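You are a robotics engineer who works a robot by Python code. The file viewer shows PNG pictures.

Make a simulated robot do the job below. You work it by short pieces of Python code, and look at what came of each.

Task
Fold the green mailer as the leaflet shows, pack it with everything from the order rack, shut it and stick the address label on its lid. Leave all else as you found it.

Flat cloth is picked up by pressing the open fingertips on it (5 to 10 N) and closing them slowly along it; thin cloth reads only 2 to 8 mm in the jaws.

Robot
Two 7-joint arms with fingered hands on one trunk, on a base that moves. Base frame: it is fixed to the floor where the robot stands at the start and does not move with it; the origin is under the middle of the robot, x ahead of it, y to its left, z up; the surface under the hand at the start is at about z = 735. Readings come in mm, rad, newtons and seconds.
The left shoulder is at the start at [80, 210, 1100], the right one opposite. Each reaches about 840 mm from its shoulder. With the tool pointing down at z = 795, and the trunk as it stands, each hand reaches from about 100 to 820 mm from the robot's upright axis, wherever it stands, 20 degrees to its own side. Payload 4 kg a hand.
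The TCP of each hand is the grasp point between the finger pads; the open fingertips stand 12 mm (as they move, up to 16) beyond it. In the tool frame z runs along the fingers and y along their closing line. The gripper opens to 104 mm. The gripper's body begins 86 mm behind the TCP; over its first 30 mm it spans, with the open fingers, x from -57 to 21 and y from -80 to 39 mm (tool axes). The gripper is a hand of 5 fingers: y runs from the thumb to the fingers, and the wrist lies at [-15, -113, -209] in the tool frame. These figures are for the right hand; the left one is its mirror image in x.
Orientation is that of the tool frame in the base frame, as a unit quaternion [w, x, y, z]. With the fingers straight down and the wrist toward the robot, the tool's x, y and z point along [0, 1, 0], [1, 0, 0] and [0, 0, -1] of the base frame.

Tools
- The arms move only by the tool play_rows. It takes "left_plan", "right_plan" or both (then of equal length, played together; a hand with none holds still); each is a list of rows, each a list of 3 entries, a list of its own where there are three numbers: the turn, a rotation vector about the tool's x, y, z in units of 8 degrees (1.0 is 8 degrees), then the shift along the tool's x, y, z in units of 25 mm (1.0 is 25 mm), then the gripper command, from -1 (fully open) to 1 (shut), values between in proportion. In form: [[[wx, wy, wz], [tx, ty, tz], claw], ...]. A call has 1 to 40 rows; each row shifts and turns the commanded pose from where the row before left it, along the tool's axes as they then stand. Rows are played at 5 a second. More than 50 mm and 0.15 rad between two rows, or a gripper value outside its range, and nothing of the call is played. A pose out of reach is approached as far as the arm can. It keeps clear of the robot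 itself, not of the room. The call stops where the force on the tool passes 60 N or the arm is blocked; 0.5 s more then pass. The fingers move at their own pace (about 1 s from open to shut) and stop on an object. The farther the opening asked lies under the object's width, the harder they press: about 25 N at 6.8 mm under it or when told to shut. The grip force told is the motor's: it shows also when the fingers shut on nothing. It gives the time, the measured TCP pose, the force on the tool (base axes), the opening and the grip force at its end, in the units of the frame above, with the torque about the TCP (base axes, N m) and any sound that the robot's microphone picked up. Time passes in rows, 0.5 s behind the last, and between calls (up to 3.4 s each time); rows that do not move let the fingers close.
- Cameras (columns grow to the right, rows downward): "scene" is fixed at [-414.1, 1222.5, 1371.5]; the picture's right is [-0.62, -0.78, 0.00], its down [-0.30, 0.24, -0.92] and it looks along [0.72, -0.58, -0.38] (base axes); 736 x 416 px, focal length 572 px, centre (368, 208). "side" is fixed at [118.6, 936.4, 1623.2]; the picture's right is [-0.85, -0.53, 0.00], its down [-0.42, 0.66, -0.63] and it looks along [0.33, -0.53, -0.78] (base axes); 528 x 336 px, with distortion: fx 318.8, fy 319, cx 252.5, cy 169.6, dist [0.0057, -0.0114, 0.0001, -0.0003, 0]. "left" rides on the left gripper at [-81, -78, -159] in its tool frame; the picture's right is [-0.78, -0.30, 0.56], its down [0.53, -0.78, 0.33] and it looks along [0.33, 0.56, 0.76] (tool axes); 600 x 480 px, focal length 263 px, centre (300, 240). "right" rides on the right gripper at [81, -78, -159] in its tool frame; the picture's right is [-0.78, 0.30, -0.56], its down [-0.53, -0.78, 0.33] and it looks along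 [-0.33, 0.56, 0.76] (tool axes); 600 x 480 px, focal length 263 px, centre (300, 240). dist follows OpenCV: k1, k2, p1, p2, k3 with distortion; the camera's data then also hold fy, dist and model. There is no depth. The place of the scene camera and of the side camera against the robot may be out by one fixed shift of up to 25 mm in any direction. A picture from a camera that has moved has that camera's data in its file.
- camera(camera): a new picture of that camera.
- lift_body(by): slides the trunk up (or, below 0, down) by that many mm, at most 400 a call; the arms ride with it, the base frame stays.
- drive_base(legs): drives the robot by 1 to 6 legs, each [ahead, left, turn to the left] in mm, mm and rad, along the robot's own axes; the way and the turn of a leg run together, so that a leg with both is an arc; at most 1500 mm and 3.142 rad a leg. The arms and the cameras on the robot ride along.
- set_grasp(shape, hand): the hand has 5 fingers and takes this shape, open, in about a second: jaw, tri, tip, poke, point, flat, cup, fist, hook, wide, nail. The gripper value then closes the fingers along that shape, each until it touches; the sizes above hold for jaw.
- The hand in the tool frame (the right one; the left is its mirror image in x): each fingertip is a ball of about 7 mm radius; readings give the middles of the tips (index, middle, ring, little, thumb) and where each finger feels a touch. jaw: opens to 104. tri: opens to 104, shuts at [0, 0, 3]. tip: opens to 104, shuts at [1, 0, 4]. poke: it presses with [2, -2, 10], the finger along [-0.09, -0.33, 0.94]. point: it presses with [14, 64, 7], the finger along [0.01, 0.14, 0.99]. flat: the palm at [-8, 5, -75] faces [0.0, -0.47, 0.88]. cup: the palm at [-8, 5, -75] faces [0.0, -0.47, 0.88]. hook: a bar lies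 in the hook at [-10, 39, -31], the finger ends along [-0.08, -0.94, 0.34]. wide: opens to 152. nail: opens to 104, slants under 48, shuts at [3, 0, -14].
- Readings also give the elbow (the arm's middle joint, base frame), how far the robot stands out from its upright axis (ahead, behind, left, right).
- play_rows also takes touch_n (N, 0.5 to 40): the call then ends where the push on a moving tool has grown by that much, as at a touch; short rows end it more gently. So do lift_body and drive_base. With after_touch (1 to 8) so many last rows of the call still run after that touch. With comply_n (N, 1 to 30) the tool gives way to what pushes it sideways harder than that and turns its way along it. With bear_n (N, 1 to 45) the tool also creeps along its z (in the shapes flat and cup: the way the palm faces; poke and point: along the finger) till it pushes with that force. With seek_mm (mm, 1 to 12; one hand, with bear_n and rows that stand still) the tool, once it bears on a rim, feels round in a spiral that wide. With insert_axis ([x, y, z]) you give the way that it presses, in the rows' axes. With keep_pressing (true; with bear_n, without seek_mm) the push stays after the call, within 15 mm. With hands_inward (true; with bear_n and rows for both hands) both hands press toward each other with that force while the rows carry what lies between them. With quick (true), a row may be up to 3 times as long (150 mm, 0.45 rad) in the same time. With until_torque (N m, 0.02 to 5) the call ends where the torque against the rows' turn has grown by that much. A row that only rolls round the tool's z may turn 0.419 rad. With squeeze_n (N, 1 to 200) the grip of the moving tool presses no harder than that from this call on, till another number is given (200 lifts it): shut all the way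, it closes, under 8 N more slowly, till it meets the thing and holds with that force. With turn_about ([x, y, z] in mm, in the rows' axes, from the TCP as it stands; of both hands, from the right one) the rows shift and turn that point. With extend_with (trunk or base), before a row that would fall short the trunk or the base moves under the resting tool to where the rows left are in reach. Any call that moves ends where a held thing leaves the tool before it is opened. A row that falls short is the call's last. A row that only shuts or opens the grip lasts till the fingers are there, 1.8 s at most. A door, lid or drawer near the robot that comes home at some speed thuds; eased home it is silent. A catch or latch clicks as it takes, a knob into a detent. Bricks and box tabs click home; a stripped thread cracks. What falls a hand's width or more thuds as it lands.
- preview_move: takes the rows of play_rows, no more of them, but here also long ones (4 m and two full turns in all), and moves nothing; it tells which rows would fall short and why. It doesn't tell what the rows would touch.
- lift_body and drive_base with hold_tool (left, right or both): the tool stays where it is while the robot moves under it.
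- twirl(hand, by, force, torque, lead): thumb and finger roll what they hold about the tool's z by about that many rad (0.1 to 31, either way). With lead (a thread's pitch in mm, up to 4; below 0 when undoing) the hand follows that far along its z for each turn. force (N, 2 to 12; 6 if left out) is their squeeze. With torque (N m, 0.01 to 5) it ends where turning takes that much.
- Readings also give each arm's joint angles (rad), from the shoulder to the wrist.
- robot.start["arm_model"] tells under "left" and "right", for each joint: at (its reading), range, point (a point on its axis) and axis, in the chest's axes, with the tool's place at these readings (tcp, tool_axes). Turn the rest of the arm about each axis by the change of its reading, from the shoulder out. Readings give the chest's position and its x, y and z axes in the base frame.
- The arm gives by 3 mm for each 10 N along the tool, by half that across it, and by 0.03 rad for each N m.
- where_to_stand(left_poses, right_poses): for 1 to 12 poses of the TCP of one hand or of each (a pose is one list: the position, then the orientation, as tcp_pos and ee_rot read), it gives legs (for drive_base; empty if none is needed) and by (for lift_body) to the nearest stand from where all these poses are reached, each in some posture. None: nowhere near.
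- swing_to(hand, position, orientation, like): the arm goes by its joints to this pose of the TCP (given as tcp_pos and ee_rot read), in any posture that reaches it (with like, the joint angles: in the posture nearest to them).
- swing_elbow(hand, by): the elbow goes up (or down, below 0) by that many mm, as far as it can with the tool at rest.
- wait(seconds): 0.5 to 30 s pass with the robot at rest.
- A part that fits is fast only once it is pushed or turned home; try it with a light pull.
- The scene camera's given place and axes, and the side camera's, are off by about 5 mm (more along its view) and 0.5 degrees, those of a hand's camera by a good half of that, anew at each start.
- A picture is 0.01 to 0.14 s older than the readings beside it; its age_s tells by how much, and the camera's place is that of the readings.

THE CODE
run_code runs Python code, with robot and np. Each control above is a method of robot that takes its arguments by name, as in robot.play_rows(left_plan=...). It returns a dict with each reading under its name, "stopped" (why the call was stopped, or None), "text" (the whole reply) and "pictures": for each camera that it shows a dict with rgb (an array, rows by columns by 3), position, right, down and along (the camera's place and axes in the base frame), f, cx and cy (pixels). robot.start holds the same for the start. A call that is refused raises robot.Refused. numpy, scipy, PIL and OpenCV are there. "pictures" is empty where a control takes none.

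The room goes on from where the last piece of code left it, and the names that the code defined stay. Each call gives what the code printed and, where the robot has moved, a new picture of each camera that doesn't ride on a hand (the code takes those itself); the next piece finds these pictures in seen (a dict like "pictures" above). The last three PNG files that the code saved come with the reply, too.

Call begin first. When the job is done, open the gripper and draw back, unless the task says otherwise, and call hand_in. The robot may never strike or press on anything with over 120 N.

Request:
begin()

```text
The code runs in /workdir/runs/start0.
t: 0.0
left_tcp_pos: [463.9, 341.3, 1004.3]
left_ee_rot: [0.0, 0.707, 0.707, -0.001]
left_force: [-0.1, -1.1, -0.1]
left_torque: [-0.05, 0.01, -0.05]
left_width: 103.5
left_finger_force: 0.0
left_shape: jaw
left_fingertips: [[-6.1, 58.2, 2.9], [10.8, 58.9, 4.3], [28.7, 60.0, -0.1], [42.8, 57.2, -18.7], [0.5, -58.7, 2.0]]
left_joint angles: [0.932, 1.1, -0.51, 1.864, 0.867, -2.014, 0.201]
left_elbow: [225.4, 423.3, 949.6]
right_tcp_pos: [555.2, -121.7, 995.5]
right_ee_rot: [0.0, 0.707, 0.707, -0.001]
right_force: [-0.4, -0.3, 0.2]
right_torque: [-0.03, 0.01, -0.01]
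right_width: 103.6
right_finger_force: 0.1
right_shape: jaw
right_fingertips: [[5.6, 58.1, 2.9], [-10.9, 58.3, 3.9], [-27.6, 59.0, 0.0], [-43.8, 56.9, -19.4], [0.2, -59.4, 2.6]]
right_joint angles: [-0.375, 1.056, 0.232, 1.637, -0.349, -1.997, -0.066]
right_elbow: [311.4, -113.9, 932.9]
trunk travel left (down, up): [-475.0, 365.0]
robot x, y, heading: [0.2, 0.1, 0.001]
stands out: [631.0, 270.0, 495.0, 293.0]
chest position: [3.6, 1.6, 1099.6]
chest axes: [[1.0, 0.0, -0.0027], [0.0, 1.0, -0.0011], [0.0027, 0.0011, 1.0]]
at 0 s; pictures: scene, side
```

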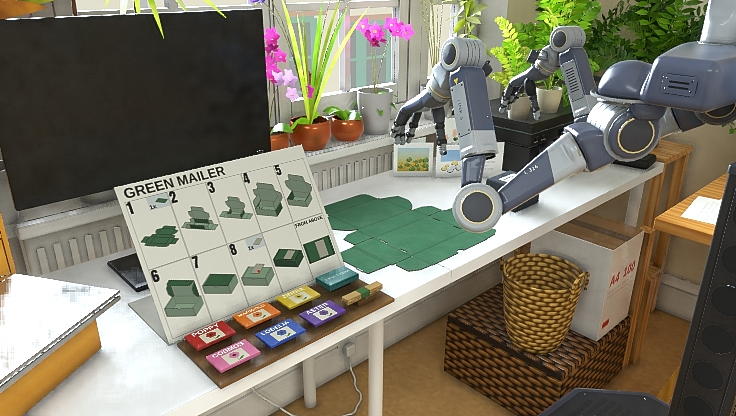

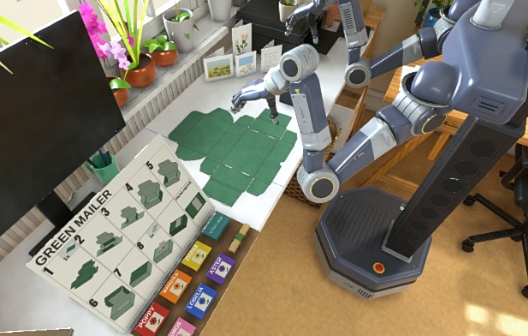

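```python
from PIL import Image
import cv2, json
print(robot.start.keys())
def save(p,name,s=1,box=None):
    a=p['rgb'] if isinstance(p,dict) else p
    im=Image.fromarray(np.asarray(a).astype(np.uint8))
    if box: im=im.crop(box)
    if s!=1: im=im.resize((int(im.width*s),int(im.height*s)),Image.LANCZOS)
    im.save(name)
L=robot.camera(camera='left'); R=robot.camera(camera='right')
print(L.keys()); print(L['text'])
print({k:v for k,v in L['pictures']['left'].items() if k!='rgb'})
save(L['pictures']['left'],'l.png',1.5); save(R['pictures']['right'],'r.png',1.5)
save(robot.start['pictures']['scene'],'s.png',4,(100,130,420,400))
print(robot.start['arm_model'])
```

```text
dict_keys(['stopped', 'text', 't', 'left_tcp_pos', 'left_ee_rot', 'left_force', 'left_torque', 'left_width', 'left_finger_force', 'left_shape', 'left_fingertips', 'left_joint angles', 'left_elbow', 'right_tcp_pos', 'right_ee_rot', 'right_force', 'right_torque', 'right_width', 'right_finger_force', 'right_shape', 'right_fingertips', 'right_joint angles', 'right_elbow', 'trunk travel left (down, up)', 'robot x, y, heading', 'stands out', 'chest position', 'chest axes', 'pictures', 'arm_model'])
dict_keys(['stopped', 'text', 'taken', 'pictures'])
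taken
{'position': array([ 386.1,  262.1, 1163.9]), 'right': array([-0.2964, -0.7776, -0.5545]), 'down': array([-0.7774,  0.5337, -0.3328]), 'along': array([ 0.5548,  0.3324, -0.7627]), 'f': 262.8, 'cx': 300.0, 'cy': 240.0, 'age_s': 0.041}
{'left': {'at': [0.93113, 1.09903, -0.50946, 1.86454, 0.86778, -2.01411, 0.20159], 'range': [[-1.8675, 1.8675], [-1.15192, 2.16421], [-2.56563, 2.56563], [0.03491, 2.56563], [-2.86234, 2.86234], [-2.00713, 2.00713], [-3.00197, 3.00197]], 'point': [[76.8, 208.7, 70.5], [77.0, 208.8, 0.5], [124.9, 273.2, -40.2], [224.3, 422.8, -150.7], [253.2, 391.5, -62.4], [344.0, 354.4, 116.5], [386.4, 354.5, 60.8]], 'axis': [[-0.0027, -0.0011, 1.0], [0.8023, -0.5969, 0.0016], [-0.5329, -0.7152, 0.4523], [0.5693, -0.6985, -0.4337], [-0.4449, 0.1819, -0.8769], [-0.1593, -0.9796, -0.1223], [-0.6053, -0.0009, 0.796]], 'slides': [False, False, False, False, False, False, False], 'tcp': [458.4, 339.7, -92.3], 'tool_axes': [[-0.0001, 1.0, 0.0011], [1.0, 0.0, 0.0044], [0.0044, 0.0011, -1.0]]}, 'right': {'at': [-0.37577, 1.05592, 0.23265, 1.63642, -0.34976, -1.99613, -0.06597], 'range': [[-1.8675, 1.8675], [-1.15192, 2.16421], [-2.56563, 2.56563], [0.03491, 2.56563], [-2.86234, 2.86234], [-2.00713, 2.00713], [-3.00197, 3.00197]], 'point': [[76.8, -211.3, 70.1], [77.0, -211.2, 0.1], [150.0, -182.4, -44.0], [309.7, -114.4, -163.8], [338.3, -126.6, -70.8], [435.0, -138.9, 108.4], [477.3, -138.9, 52.7]], 'axis': [[0.0027, 0.0011, -1.0], [0.367, -0.9302, 0.0], [0.811, 0.3199, -0.4899], [0.252, -0.9466, -0.201], [0.4737, -0.0605, 0.8786], [-0.0524, -0.9978, -0.0405], [0.6054, 0.0005, -0.7959]], 'slides': [False, False, False, False, False, False, False], 'tcp': [549.4, -123.8, -100.3], 'tool_axes': [[0.0, 1.0, 0.0006], [1.0, 0.0, 0.0045], [0.0045, 0.0006, -1.0]]}}
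at 0 s; pictures: l.png, r.png, s.png
```

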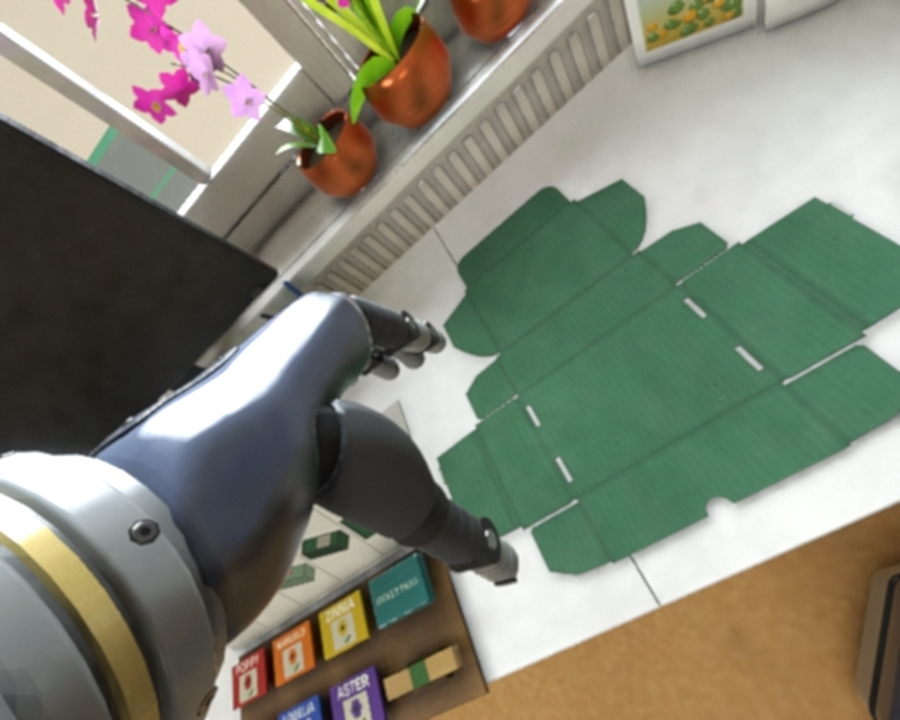

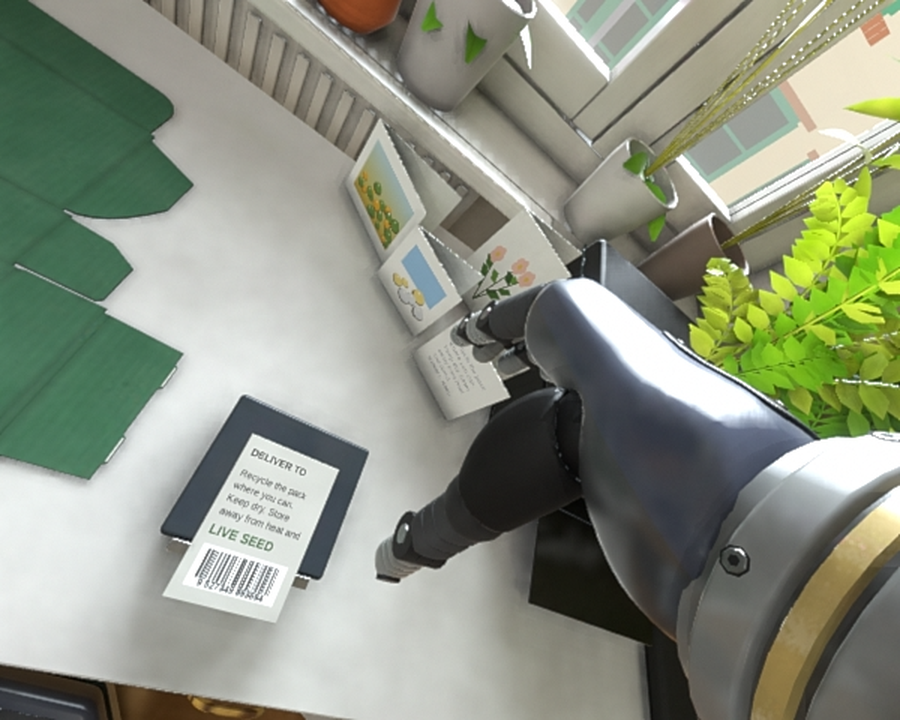

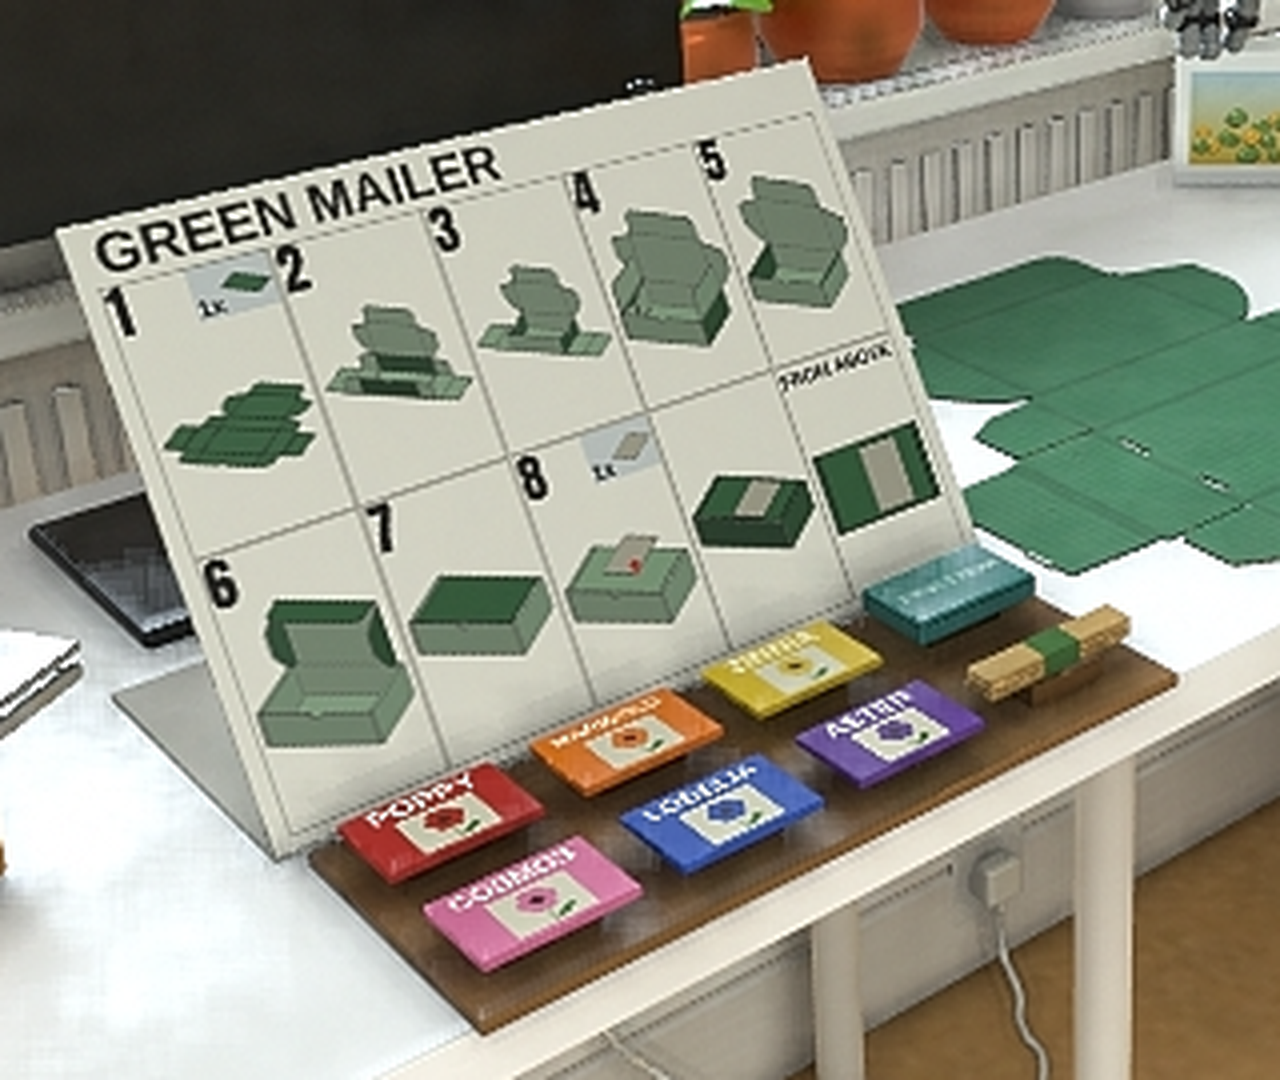

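```python
from scipy.spatial.transform import Rotation as Rot, Slerp
import time
S=dict(robot.start)
def upd(r):
    global S
    for k,v in r.items():
        if k not in('pictures',): S[k]=v
    return r
def q2R(q): return Rot.from_quat([q[1],q[2],q[3],q[0]]).as_matrix()
def R2q(R):
    q=Rot.from_matrix(R).as_quat(); return [float(q[3]),float(q[0]),float(q[1]),float(q[2])]
def pose(h): return np.array(S[h+'_tcp_pos'],float), q2R(S[h+'_ee_rot'])
R0=np.array([[0,1,0],[1,0,0],[0,0,-1.]]).T
def Rx(d): return Rot.from_euler('x',d,degrees=True).as_matrix()
def Ry(d): return Rot.from_euler('y',d,degrees=True).as_matrix()
def Rz(d): return Rot.from_euler('z',d,degrees=True).as_matrix()
def cam(name): return robot.camera(camera=name)['pictures'][name]
def proj(c,P):
    P=np.asarray(P,float); d=P-np.array(c['position'])
    z=d@np.array(c['along']); x=d@np.array(c['right'])/z; y=d@np.array(c['down'])/z
    if 'dist' in c and c['dist'] is not None:
        k1,k2,p1,p2,k3=c['dist']; r2=x*x+y*y; f=1+k1*r2+k2*r2*r2+k3*r2**3
        x,y=x*f+2*p1*x*y+p2*(r2+2*x*x), y*f+p1*(r2+2*y*y)+2*p2*x*y
    u=c['cx']+c['f']*x; v=c['cy']+c.get('fy',c['f'])*y
    u=np.where(z>0,u,-1e4)
    return np.stack([u,v],-1)
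def ray(c,u,v):
    x=(u-c['cx'])/c['f']; y=(v-c['cy'])/c.get('fy',c['f'])
    d=np.array(c['along'])+x*np.array(c['right'])+y*np.array(c['down']); return d/np.linalg.norm(d)
def bp(c,u,v,z):
    d=ray(c,u,v); o=np.array(c['position']); return o+d*(z-o[2])/d[2]
def tri(obs):
    A=np.zeros((3,3)); b=np.zeros(3)
    for c,u,v in obs:
        d=ray(c,u,v); M=np.eye(3)-np.outer(d,d); A+=M; b+=M@np.array(c['position'])
    P=np.linalg.solve(A,b); return P,[np.round(proj(c,P)-[u,v],1).tolist() for c,u,v in obs]
def ortho(c,x0,x1,y0,y1,z,s=1.5,grid=50,name=None):
    # picture: up = +x, left = +y
    H=int((x1-x0)*s); W=int((y1-y0)*s)
    X=x1-(np.arange(H)+.5)/s; Y=y1-(np.arange(W)+.5)/s
    P=np.stack(np.broadcast_arrays(X[:,None],Y[None,:],np.array(float(z))),-1)
    uv=proj(c,P).astype(np.float32)-0.5
    im=cv2.remap(np.ascontiguousarray(c['rgb']),uv[...,0],uv[...,1],cv2.INTER_CUBIC)
    if grid:
        ov=im.copy()
        for x in range(int(np.ceil(x0/grid))*grid,int(x1)+1,grid):
            r=int((x1-x)*s); cv2.line(ov,(0,r),(W,r),(255,0,0),1)
        for y in range(int(np.ceil(y0/grid))*grid,int(y1)+1,grid):
            q=int((y1-y)*s); cv2.line(ov,(q,0),(q,H),(255,0,0),1)
        im=cv2.addWeighted(ov,.3,im,.7,0)
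        for x in range(int(np.ceil(x0/grid))*grid,int(x1)+1,grid):
            cv2.putText(im,str(x),(2,int((x1-x)*s)-2),0,.4,(255,0,0),1)
        for y in range(int(np.ceil(y0/grid))*grid,int(y1)+1,grid):
            cv2.putText(im,str(y),(int((y1-y)*s)+2,12),0,.4,(255,0,0),1)
    if name: Image.fromarray(im).save(name)
    return im
cl0=L['pictures']['left']; cr0=R['pictures']['right']
ortho(cl0,330,1000,-150,650,735,1.4,name='a.png')
ortho(cr0,330,1000,-450,350,735,1.4,name='b.png')
ortho(robot.start['pictures']['side'],300,1000,-250,950,735,1.1,name='c.png')
print({k:v for k,v in robot.start['pictures']['side'].items() if k!='rgb'})
```

```text
{'position': array([ 118.6,  936.4, 1623.2]), 'right': array([-0.8465, -0.5324,  0.    ]), 'down': array([-0.4152,  0.6602, -0.6259]), 'along': array([ 0.3332, -0.5298, -0.7799]), 'f': 318.8, 'cx': 252.5, 'cy': 169.6, 'fy': 319.0, 'dist': array([ 0.0057, -0.0114,  0.0001, -0.0003,  0.    ]), 'model': 'radial', 'age_s': 0.037}
at 0 s; pictures: a.png, b.png, c.png
```

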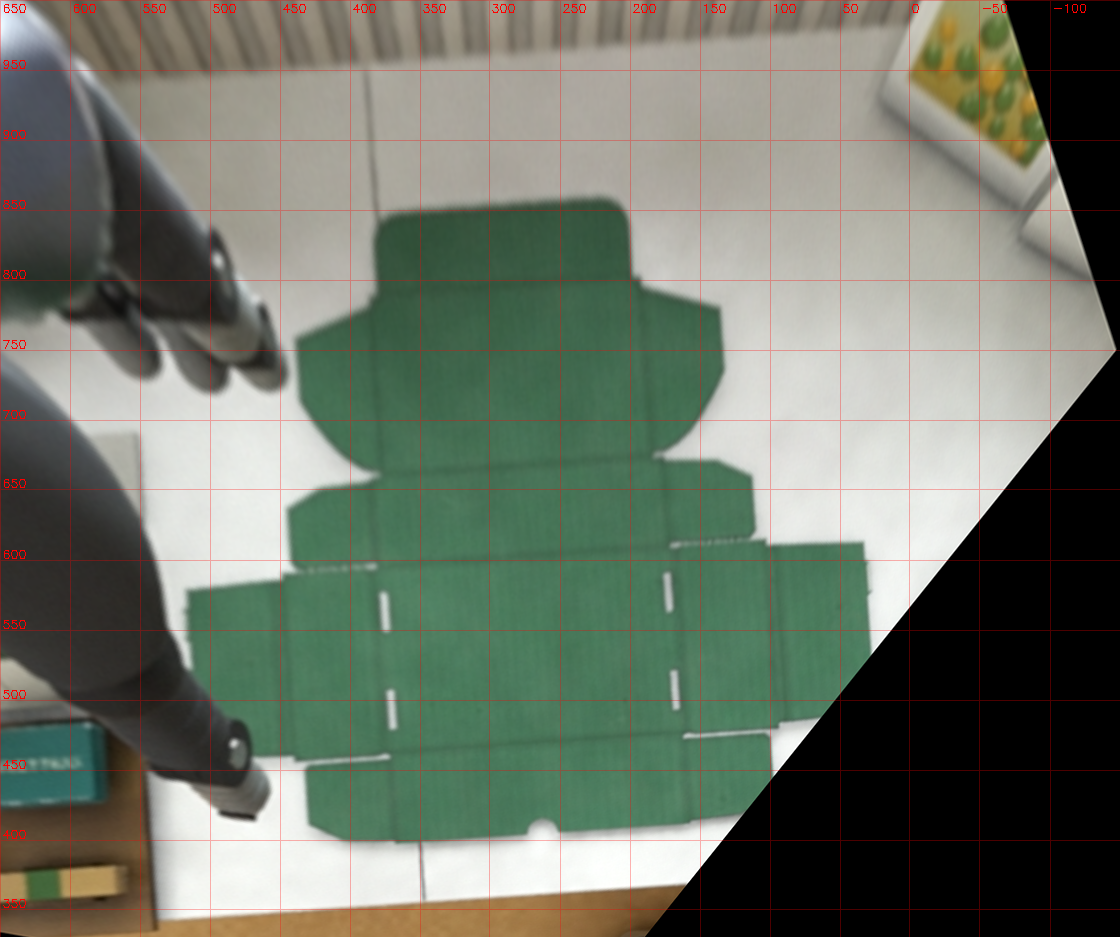

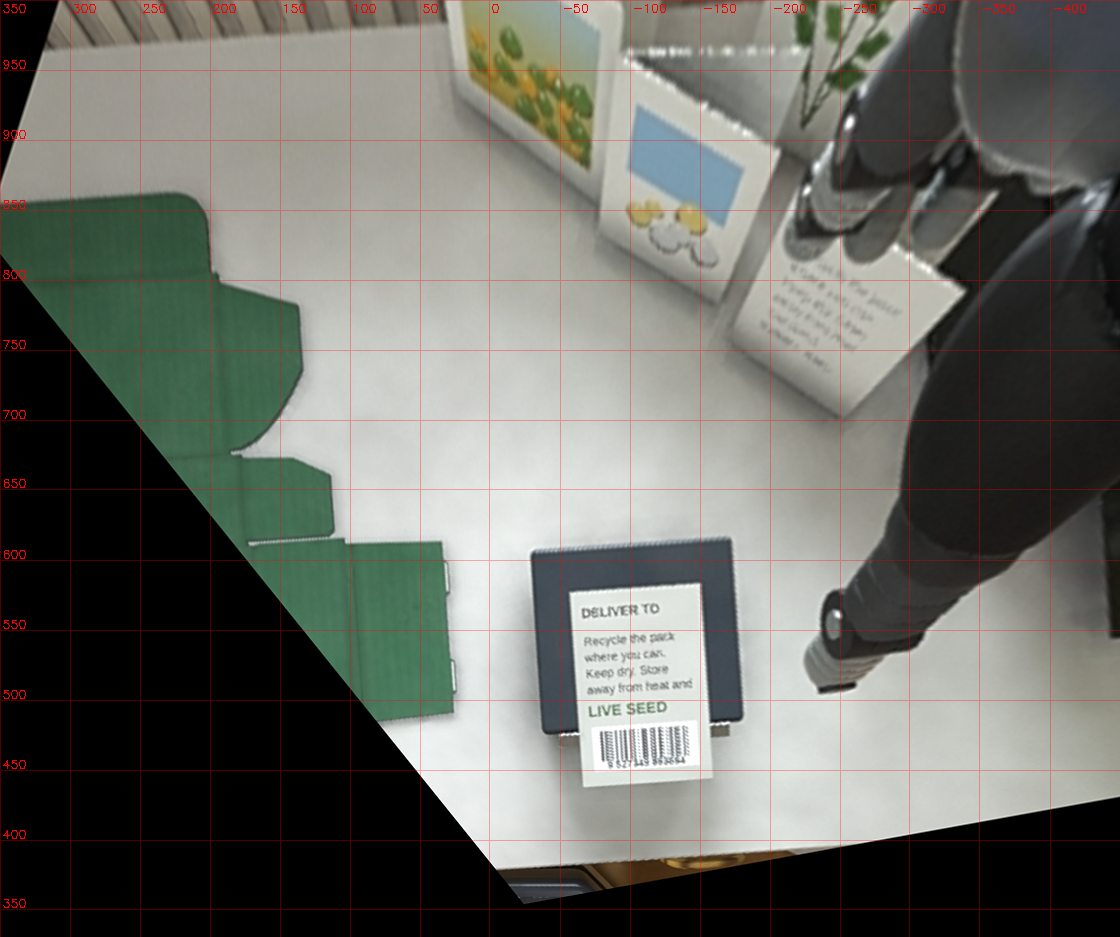

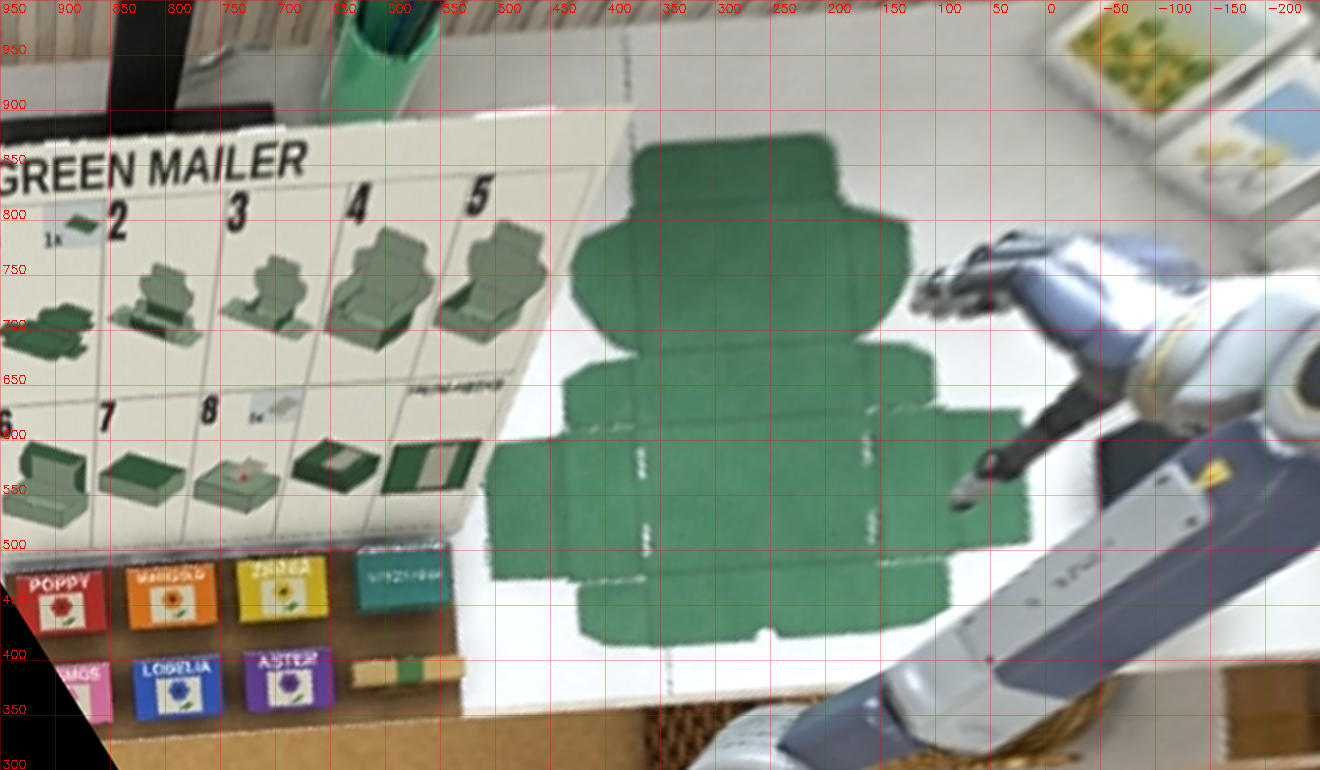

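```python
CMD={h:pose(h) for h in('left','right')}
GR={'left':-1.0,'right':-1.0}
def brief(r,hs=('left','right')):
    s='t=%.0f stop=%s'%(r.get('t',-1),r.get('stopped'))
    for h in hs:
        s+='\n %s p=%s F=%s T=%s w=%s ff=%s'%(h,r[h+'_tcp_pos'],r[h+'_force'],r[h+'_torque'],r[h+'_width'],r[h+'_finger_force'])
    print(s)
    known=('t:','left_','right_','trunk travel','robot x','stands out','chest ')
    for l in r['text'].split('\n'):
        if not l.startswith(known) or 'touch' in l: print('  |',l)
def interp(p0,Ra,p1,Rb,n):
    rv=Rot.from_matrix(Ra.T@Rb).as_rotvec()
    return [(p0+(p1-p0)*i/n, Ra@Rot.from_rotvec(rv*i/n).as_matrix()) for i in range(1,n+1)]
def nsteps(p0,Ra,p1,Rb,mm=30,rad=.12):
    return max(1,int(np.ceil(max(np.linalg.norm(p1-p0)/mm,np.linalg.norm(Rot.from_matrix(Ra.T@Rb).as_rotvec())/rad)-1e-9)))
def torows(p,R,path,g):
    rows=[]
    for i,(p1,R1) in enumerate(path):
        w=Rot.from_matrix(R.T@R1).as_rotvec()/np.radians(8); t=R.T@(p1-p)/25
        rows.append([w.tolist(),t.tolist(),float(g[i] if hasattr(g,'__len__') else g)]); p,R=p1,R1
    return rows
CAMT={'left':(np.array([-81,-78,-159.]),np.array([[-0.78,-0.30,0.56],[0.53,-0.78,0.33],[0.33,0.56,0.76]]).T),
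      'right':(np.array([81,-78,-159.]),np.array([[-0.78,0.30,-0.56],[-0.53,-0.78,0.33],[-0.33,0.56,0.76]]).T)}
for h,c in(('left',cl0),('right',cr0)):
    p,R=pose(h); CAMT[h]=(R.T@(c['position']-p),R.T@np.stack([c['right'],c['down'],c['along']],1)); print(CAMT[h])
def lookpose(h,eye,target,roll=0,Rref=None):
    # tool pose with least rotation from Rref so that camera at eye looks at target
    Rref=R0 if Rref is None else Rref
    a=Rref@CAMT[h][1][:,2]; b=np.array(target,float)-eye; b/=np.linalg.norm(b)
    ax=np.cross(a,b); an=np.arctan2(np.linalg.norm(ax),a@b)
    R=Rot.from_rotvec(b*np.radians(roll)).as_matrix()@Rot.from_rotvec(ax/np.linalg.norm(ax)*an).as_matrix()@Rref
    return np.array(eye,float)-R@CAMT[h][0],R
def prev(h,p,R,start=None):
    p0,Ra=start or pose(h); path=interp(p0,Ra,np.array(p,float),R,min(40,nsteps(p0,Ra,np.array(p,float),R)))
    r=robot.preview_move(**{h+'_plan':torows(p0,Ra,path,GR[h])}); print(r['text']); return r
p,R=lookpose('left',np.array([330,700,1060.]),[600,790,860]); print(p,R)
prev('left',p,R)
```

```text
(array([ -79.4255853 ,  -78.0255853 , -159.37761586]), array([[-0.77681463,  0.53417096,  0.3334779 ],
       [-0.29561463, -0.77692904,  0.5558779 ],
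       [ 0.55601798,  0.33314403,  0.7614436 ]]))
(array([  82.07170788,  -78.72829212, -161.40505192]), array([[-0.7759875 , -0.53573051, -0.33302299],
       [ 0.2969125 , -0.77603051,  0.55637701],
       [-0.5564235 ,  0.33285605,  0.76128561]]))
[456.94367233 768.15157599 929.46913489] [[ 0.11428857  0.95556277  0.27173133]
 [ 0.99322056 -0.11575241 -0.01069096]
 [ 0.02123767  0.271111   -0.96231377]]
left hand would fall short: row 15 (row 15: joint 4 at its end (1 is at the shoulder); short by 27.0 mm and 0.017 rad; no clear posture reaches the last pose from here; it does with the base 71.0 mm ahead and 71.0 to the left; it does with the tool turned by [0.506, -0.07, 0.14] rad about the base axes; with extend_with the robot looks for a place from which the rows are in reach)
left fingertips at the last pose, as now bent (base frame): [[511.0, 755.0, 944.0], [515.0, 772.0, 944.0], [516.0, 789.0, 948.0], [510.0, 804.0, 966.0], [400.0, 775.0, 913.0]]
at 0 s; pictures: scene, side
```

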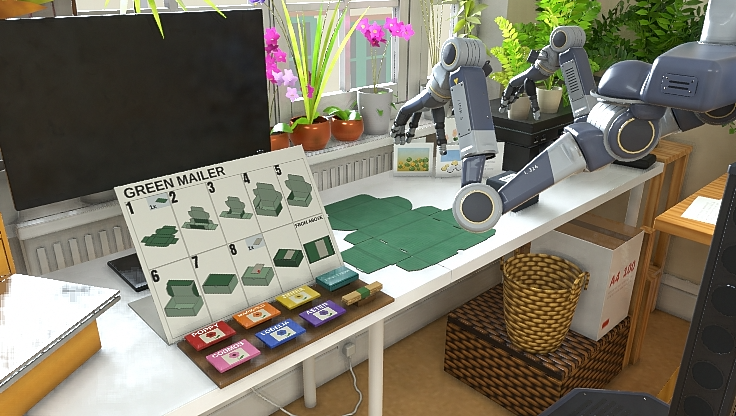

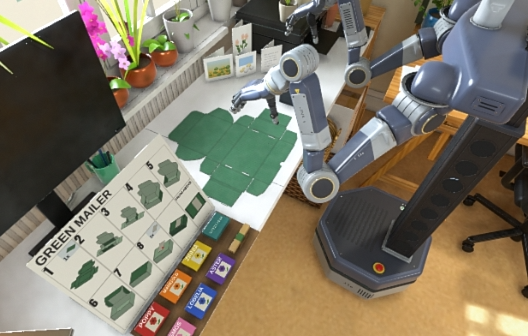

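```python
r=upd(robot.drive_base(legs=[[0,235,0],[0,0,0.066]])); print(r['text'])
CMD={h:pose(h) for h in('left','right')}
cl1=cam('left'); cr1=cam('right'); save(cl1,'a.png',1.5); save(cr1,'b.png',1.5)
```

```text
t: 2.4
left_tcp_pos: [444.3, 596.8, 1004.1]
left_ee_rot: [0.0, 0.687, 0.727, -0.001]
left_force: [-0.3, 0.3, 0.5]
left_torque: [-0.02, -0.05, 0.01]
left_width: 103.5
left_finger_force: 0.0
left_shape: jaw
left_fingertips: [[-6.1, 58.2, 2.9], [10.8, 58.9, 4.3], [28.7, 60.0, -0.1], [42.8, 57.2, -18.7], [0.5, -58.7, 2.0]]
left_joint angles: [0.93, 1.1, -0.51, 1.866, 0.869, -2.016, 0.202]
left_elbow: [203.8, 664.6, 948.0]
right_tcp_pos: [561.0, 139.7, 997.7]
right_ee_rot: [0.0, 0.686, 0.727, -0.001]
right_force: [-0.7, -0.1, 0.0]
right_torque: [0.02, 0.0, 0.01]
right_width: 103.6
right_finger_force: 0.1
right_shape: jaw
right_fingertips: [[5.6, 58.1, 2.9], [-10.9, 58.3, 3.9], [-27.6, 59.0, 0.0], [-43.8, 56.9, -19.4], [0.2, -59.4, 2.6]]
right_joint angles: [-0.375, 1.056, 0.232, 1.635, -0.351, -1.997, -0.066]
right_elbow: [318.7, 133.8, 936.0]
trunk travel left (down, up): [-475.0, 365.0]
robot x, y, heading: [1.2, 229.6, 0.056]
stands out: [631.0, 270.0, 494.0, 294.0]
chest position: [4.1, 230.4, 1100.5]
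chest axes: [[0.9983, 0.0577, -0.0029], [-0.0577, 0.9983, -0.0002], [0.0029, 0.0003, 1.0]]
at 2 s; pictures: scene, side, a.png, b.png
```

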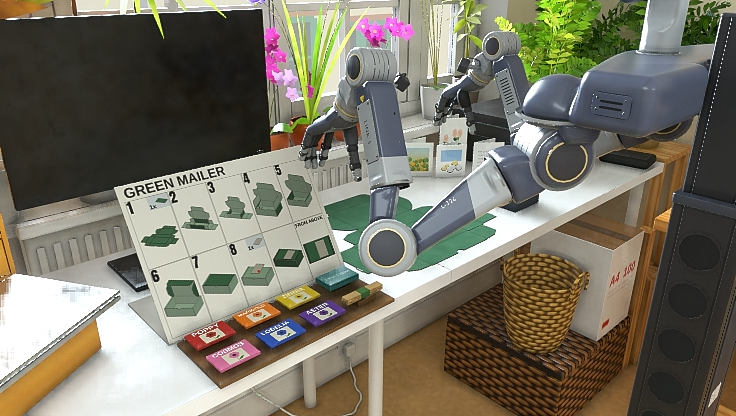

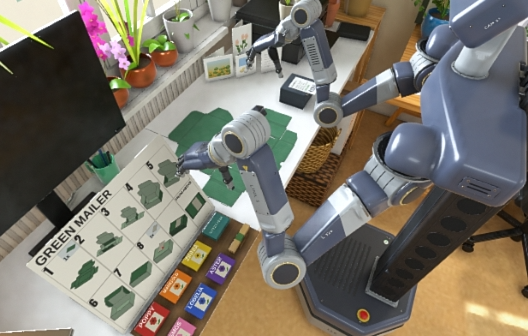

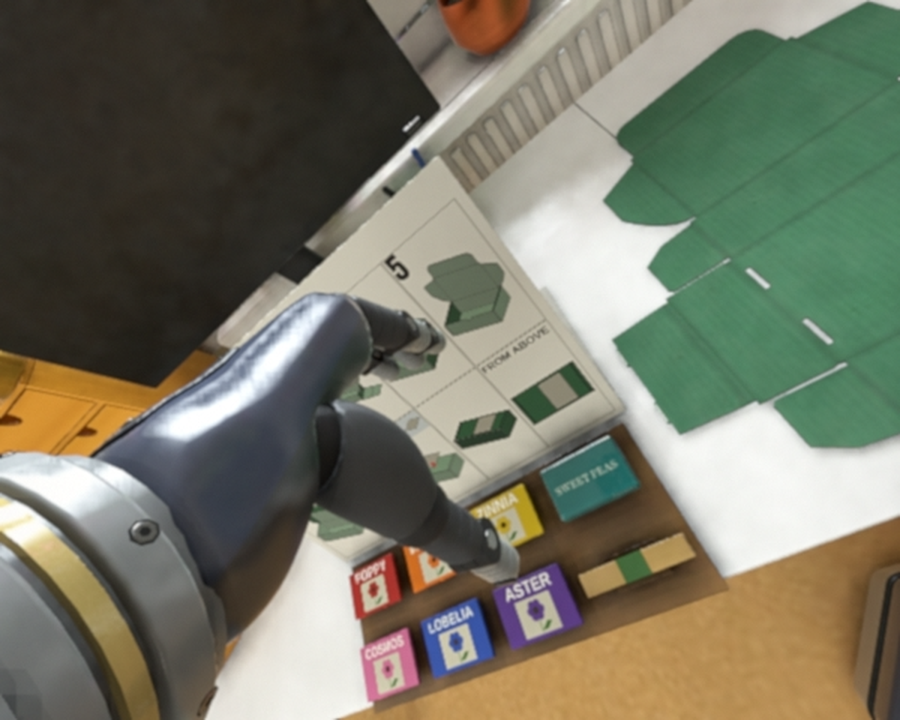

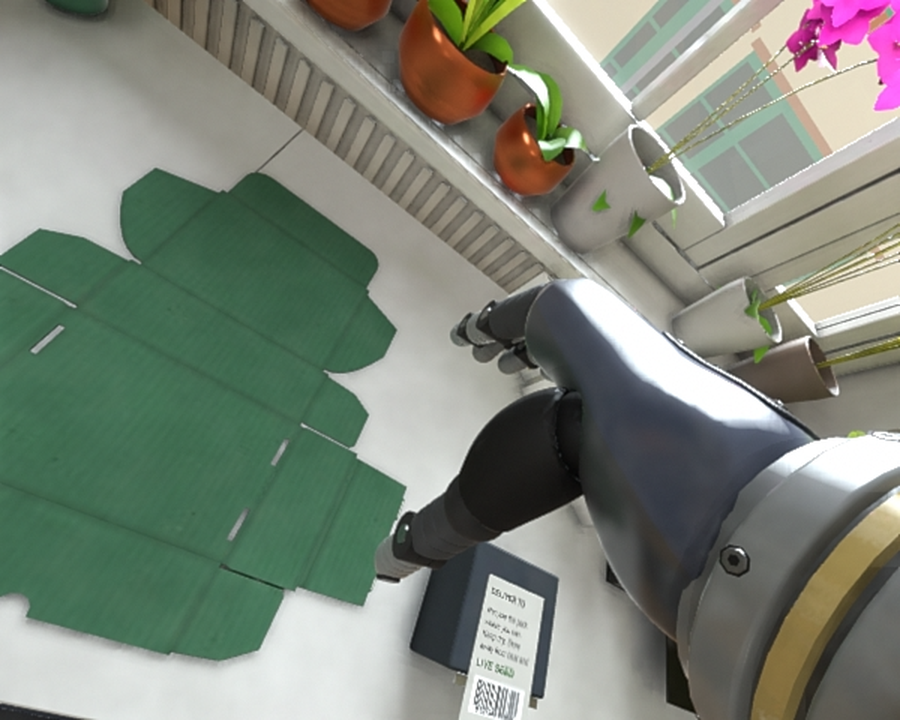

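```python
sc0=robot.start['pictures']['scene']; sd0=robot.start['pictures']['side']
print(tri([(sc0,302,145),(cl1,438/1.5,157/1.5)]))
print(tri([(sc0,114,187),(sd0,26,263)]))
print(bp(sc0,169,344,737), bp(cl1,625/1.5,411/1.5,737))
def play(paths,g=None,quiet=False,**kw):
    # paths: {hand:[(p,R),...]}; g: {hand: value or list}
    global CMD
    g=g or {}
    n=max(len(v) for v in paths.values()); r=None
    paths={h:list(v)+[v[-1]]*(n-len(v)) for h,v in paths.items()}
    gs={}
    for h in paths:
        x=g.get(h,GR[h]); x=list(x) if hasattr(x,'__len__') else [x]; gs[h]=x+[x[-1]]*(n-len(x))
    for i in range(0,n,40):
        args={h+'_plan':torows(*CMD[h],v[i:i+40],gs[h][i:i+40]) for h,v in paths.items()}
        r=upd(robot.play_rows(**args,**kw))
        for h,v in paths.items():
            CMD[h]=v[min(i+39,n-1)]; GR[h]=gs[h][min(i+39,n-1)]
        if r['stopped'] or 'short' in r['text'] or any(k in kw for k in('bear_n','comply_n','touch_n')):
            for h in paths: CMD[h]=pose(h)
        if r['stopped']: break
    if not quiet or r['stopped']:
        brief(r,list(paths))
        for h in paths:
            p,R=pose(h); print('  err',h,np.round(p-paths[h][-1][0],1),np.round(Rot.from_matrix(R@paths[h][-1][1].T).as_rotvec(),3))
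    return r
def line(h,wps,mm=30,rad=.12,start=None):
    p0,Ra=start or CMD[h]; path=[]
    for w in wps:
        if isinstance(w,tuple): p,R=w
        else: p,R=w,None
        p=np.array(p0 if p is None else p,float); R=Ra if R is None else R
        path+=interp(p0,Ra,p,R,nsteps(p0,Ra,p,R,mm,rad)); p0,Ra=p,R
    return path
def go(h,*wps,mm=30,rad=.12,g=None,**kw):
    return play({h:line(h,wps,mm,rad)},g=None if g is None else {h:g},**kw)
def pv(h,*wps,start=None):
    path=line(h,wps,mm=60,rad=.2,start=start)
    if start is not None: path=line(h,[start],mm=200,rad=.4)+path
    r=robot.preview_move(**{h+'_plan':torows(*CMD[h],path[:40],GR[h])}); print(len(path),r['text'].split('\n')[0]); return r
p,R=lookpose('left',np.array([330,800,1050.]),[590,720,860]); print(p,R)
pv('left',(p,R))
```

```text
(array([ 654.13464488,  554.19519689, 1001.60190708]), [[1.8, 2.9], [-5.6, -4.5]])
(array([ 643.13192256,  967.47262538, 1005.04596017]), [[2.8, 0.5], [-2.8, 1.1]])
[500.57892959 960.28586799 737.        ] [499.95887379 542.35989796 737.        ]
[465.05182176 770.48744969 913.29720261] [[ 0.45352739  0.86949501  0.19568172]
 [ 0.83443336 -0.33712359 -0.43596864]
 [-0.31310363  0.36100707 -0.87843042]]
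4 every row is in reach
at 2 s; pictures: scene, side
```

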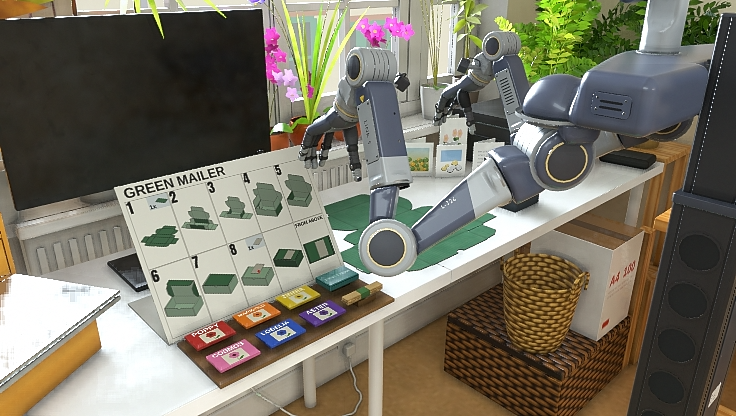

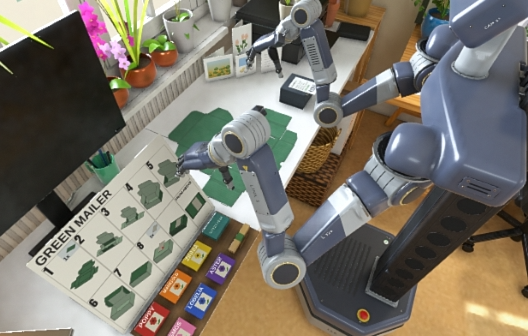

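```python
Rl=Ry(-20)@R0
pv('left',([455,860,940],Rl))
go('left',([450,700,990],Rl),([455,860,940],Rl))
cl2=cam('left')
def planeview(c,o,u,v,w,h,s,name):
    U=(np.arange(int(w*s))+.5)/s; V=(np.arange(int(h*s))+.5)/s
    P=np.array(o,float)+U[None,:,None]*np.array(u)+V[:,None,None]*np.array(v)
    uv=proj(c,P).astype(np.float32)-.5
    im=cv2.remap(np.ascontiguousarray(c['rgb']),uv[...,0],uv[...,1],cv2.INTER_CUBIC); Image.fromarray(im).save(name); return im
lu=np.array([0.066,-1,0]); lv=np.array([-150,-10,-266.]); lv/=np.linalg.norm(lv)
planeview(cl2,[630,990,1010],lu,lv,470,340,3,'a.png'); save(cl2,'b.png',1.5)
```

```text
5 every row is in reach
t=6 stop=None
 left p=[453.3, 856.1, 940.7] F=[-0.6, -0.4, -0.4] T=[-0.01, 0.03, -0.04] w=103.5 ff=0.1
  | left joints allow a turn about the tool's z of: [1.222, -2.269]
  err left [-1.7 -3.9  0.7] [ 0.005 -0.001  0.002]
at 6 s; pictures: scene, side, a.png, b.png
```

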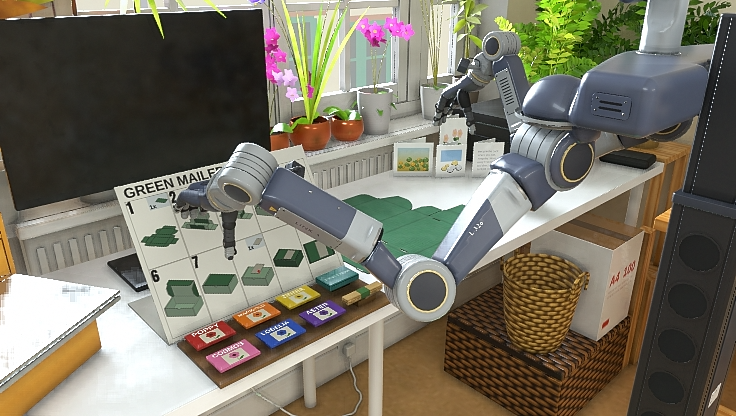

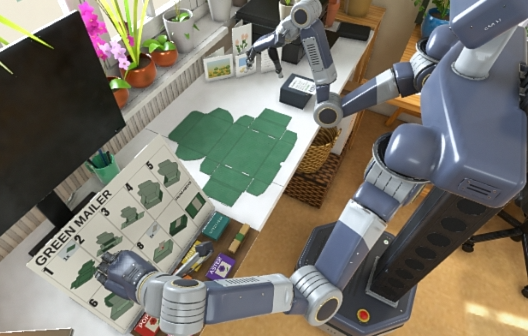

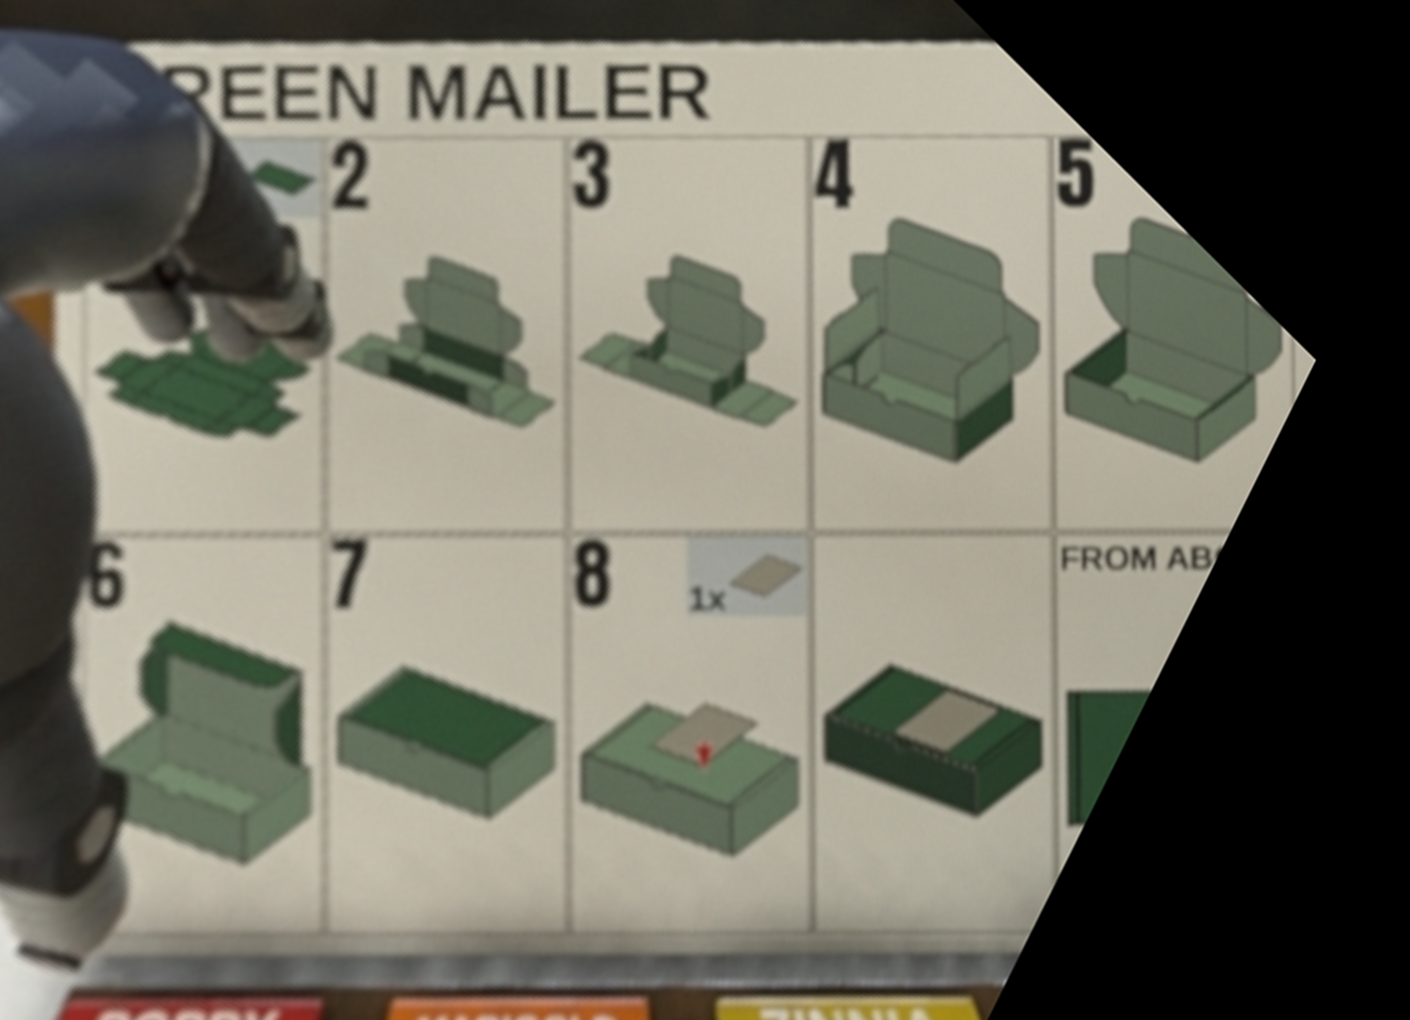

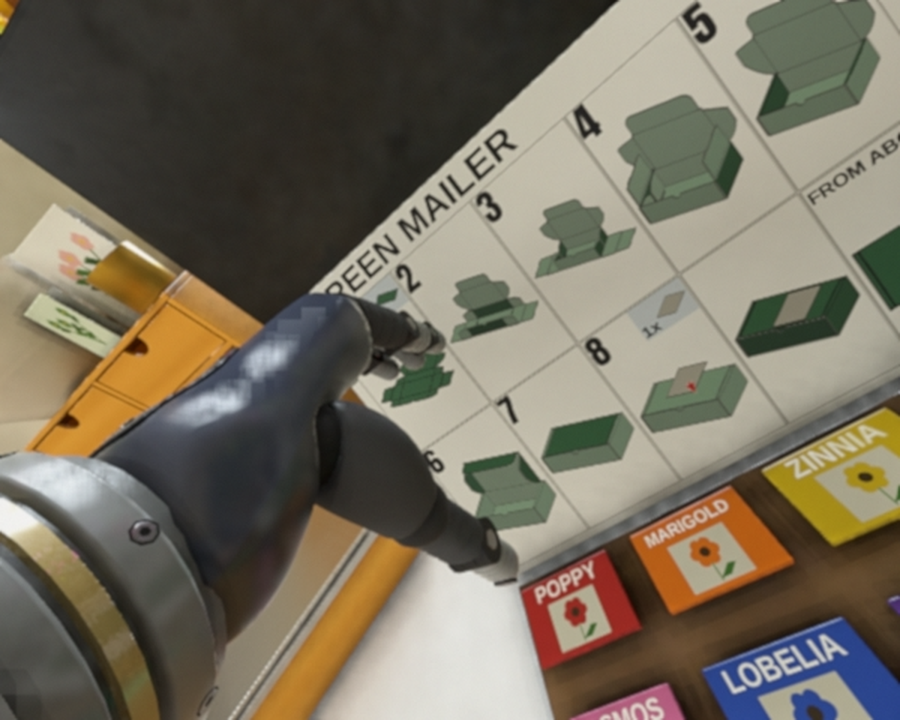

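```python
print(S['left_elbow'],S['left_joint angles'])
go('left',([455,720,930],Rl))
cl3=cam('left')
planeview(cl3,[645,790,1010],lu,lv,270,340,3,'a.png')
Rt=Rz(3.5)@R0
go('left',([380,880,900],Rt))
cl4=cam('left'); save(cl4,'b.png',1.5); print(S['left_elbow'])
go('left',([380,720,900],Rt))
cl5=cam('left'); save(cl5,'c.png',1.5); print(S['left_elbow'])
```

```text
[113.8, 683.7, 924.9] [1.3, 1.012, -0.421, 1.203, 1.143, -1.408, -0.735]
t=7 stop=None
 left p=[454.2, 718.8, 931.5] F=[-0.7, -0.5, -0.3] T=[0.0, -0.03, 0.0] w=103.5 ff=0.1
  | left joints allow a turn about the tool's z of: [2.793, -1.571]
  err left [-0.8 -1.2  1.5] [ 0.005 -0.001  0.002]
t=9 stop=None
 left p=[376.4, 879.4, 900.4] F=[-0.8, 0.3, 0.8] T=[0.0, 0.01, -0.02] w=103.5 ff=0.1
  | left joints allow a turn about the tool's z of: [1.047, -1.92]
  err left [-3.6 -0.6  0.4] [-0.001 -0.001  0.007]
[93.9, 699.7, 945.2]
t=10 stop=None
 left p=[377.9, 721.6, 899.7] F=[-0.9, 0.2, 0.0] T=[0.02, 0.01, -0.02] w=103.5 ff=0.1
  | left joints allow a turn about the tool's z of: [2.269, -1.047]
  err left [-2.1  1.6 -0.3] [ 0.002 -0.004  0.005]
[84.4, 648.4, 882.7]
at 10 s; pictures: scene, side, a.png, b.png, c.png
```

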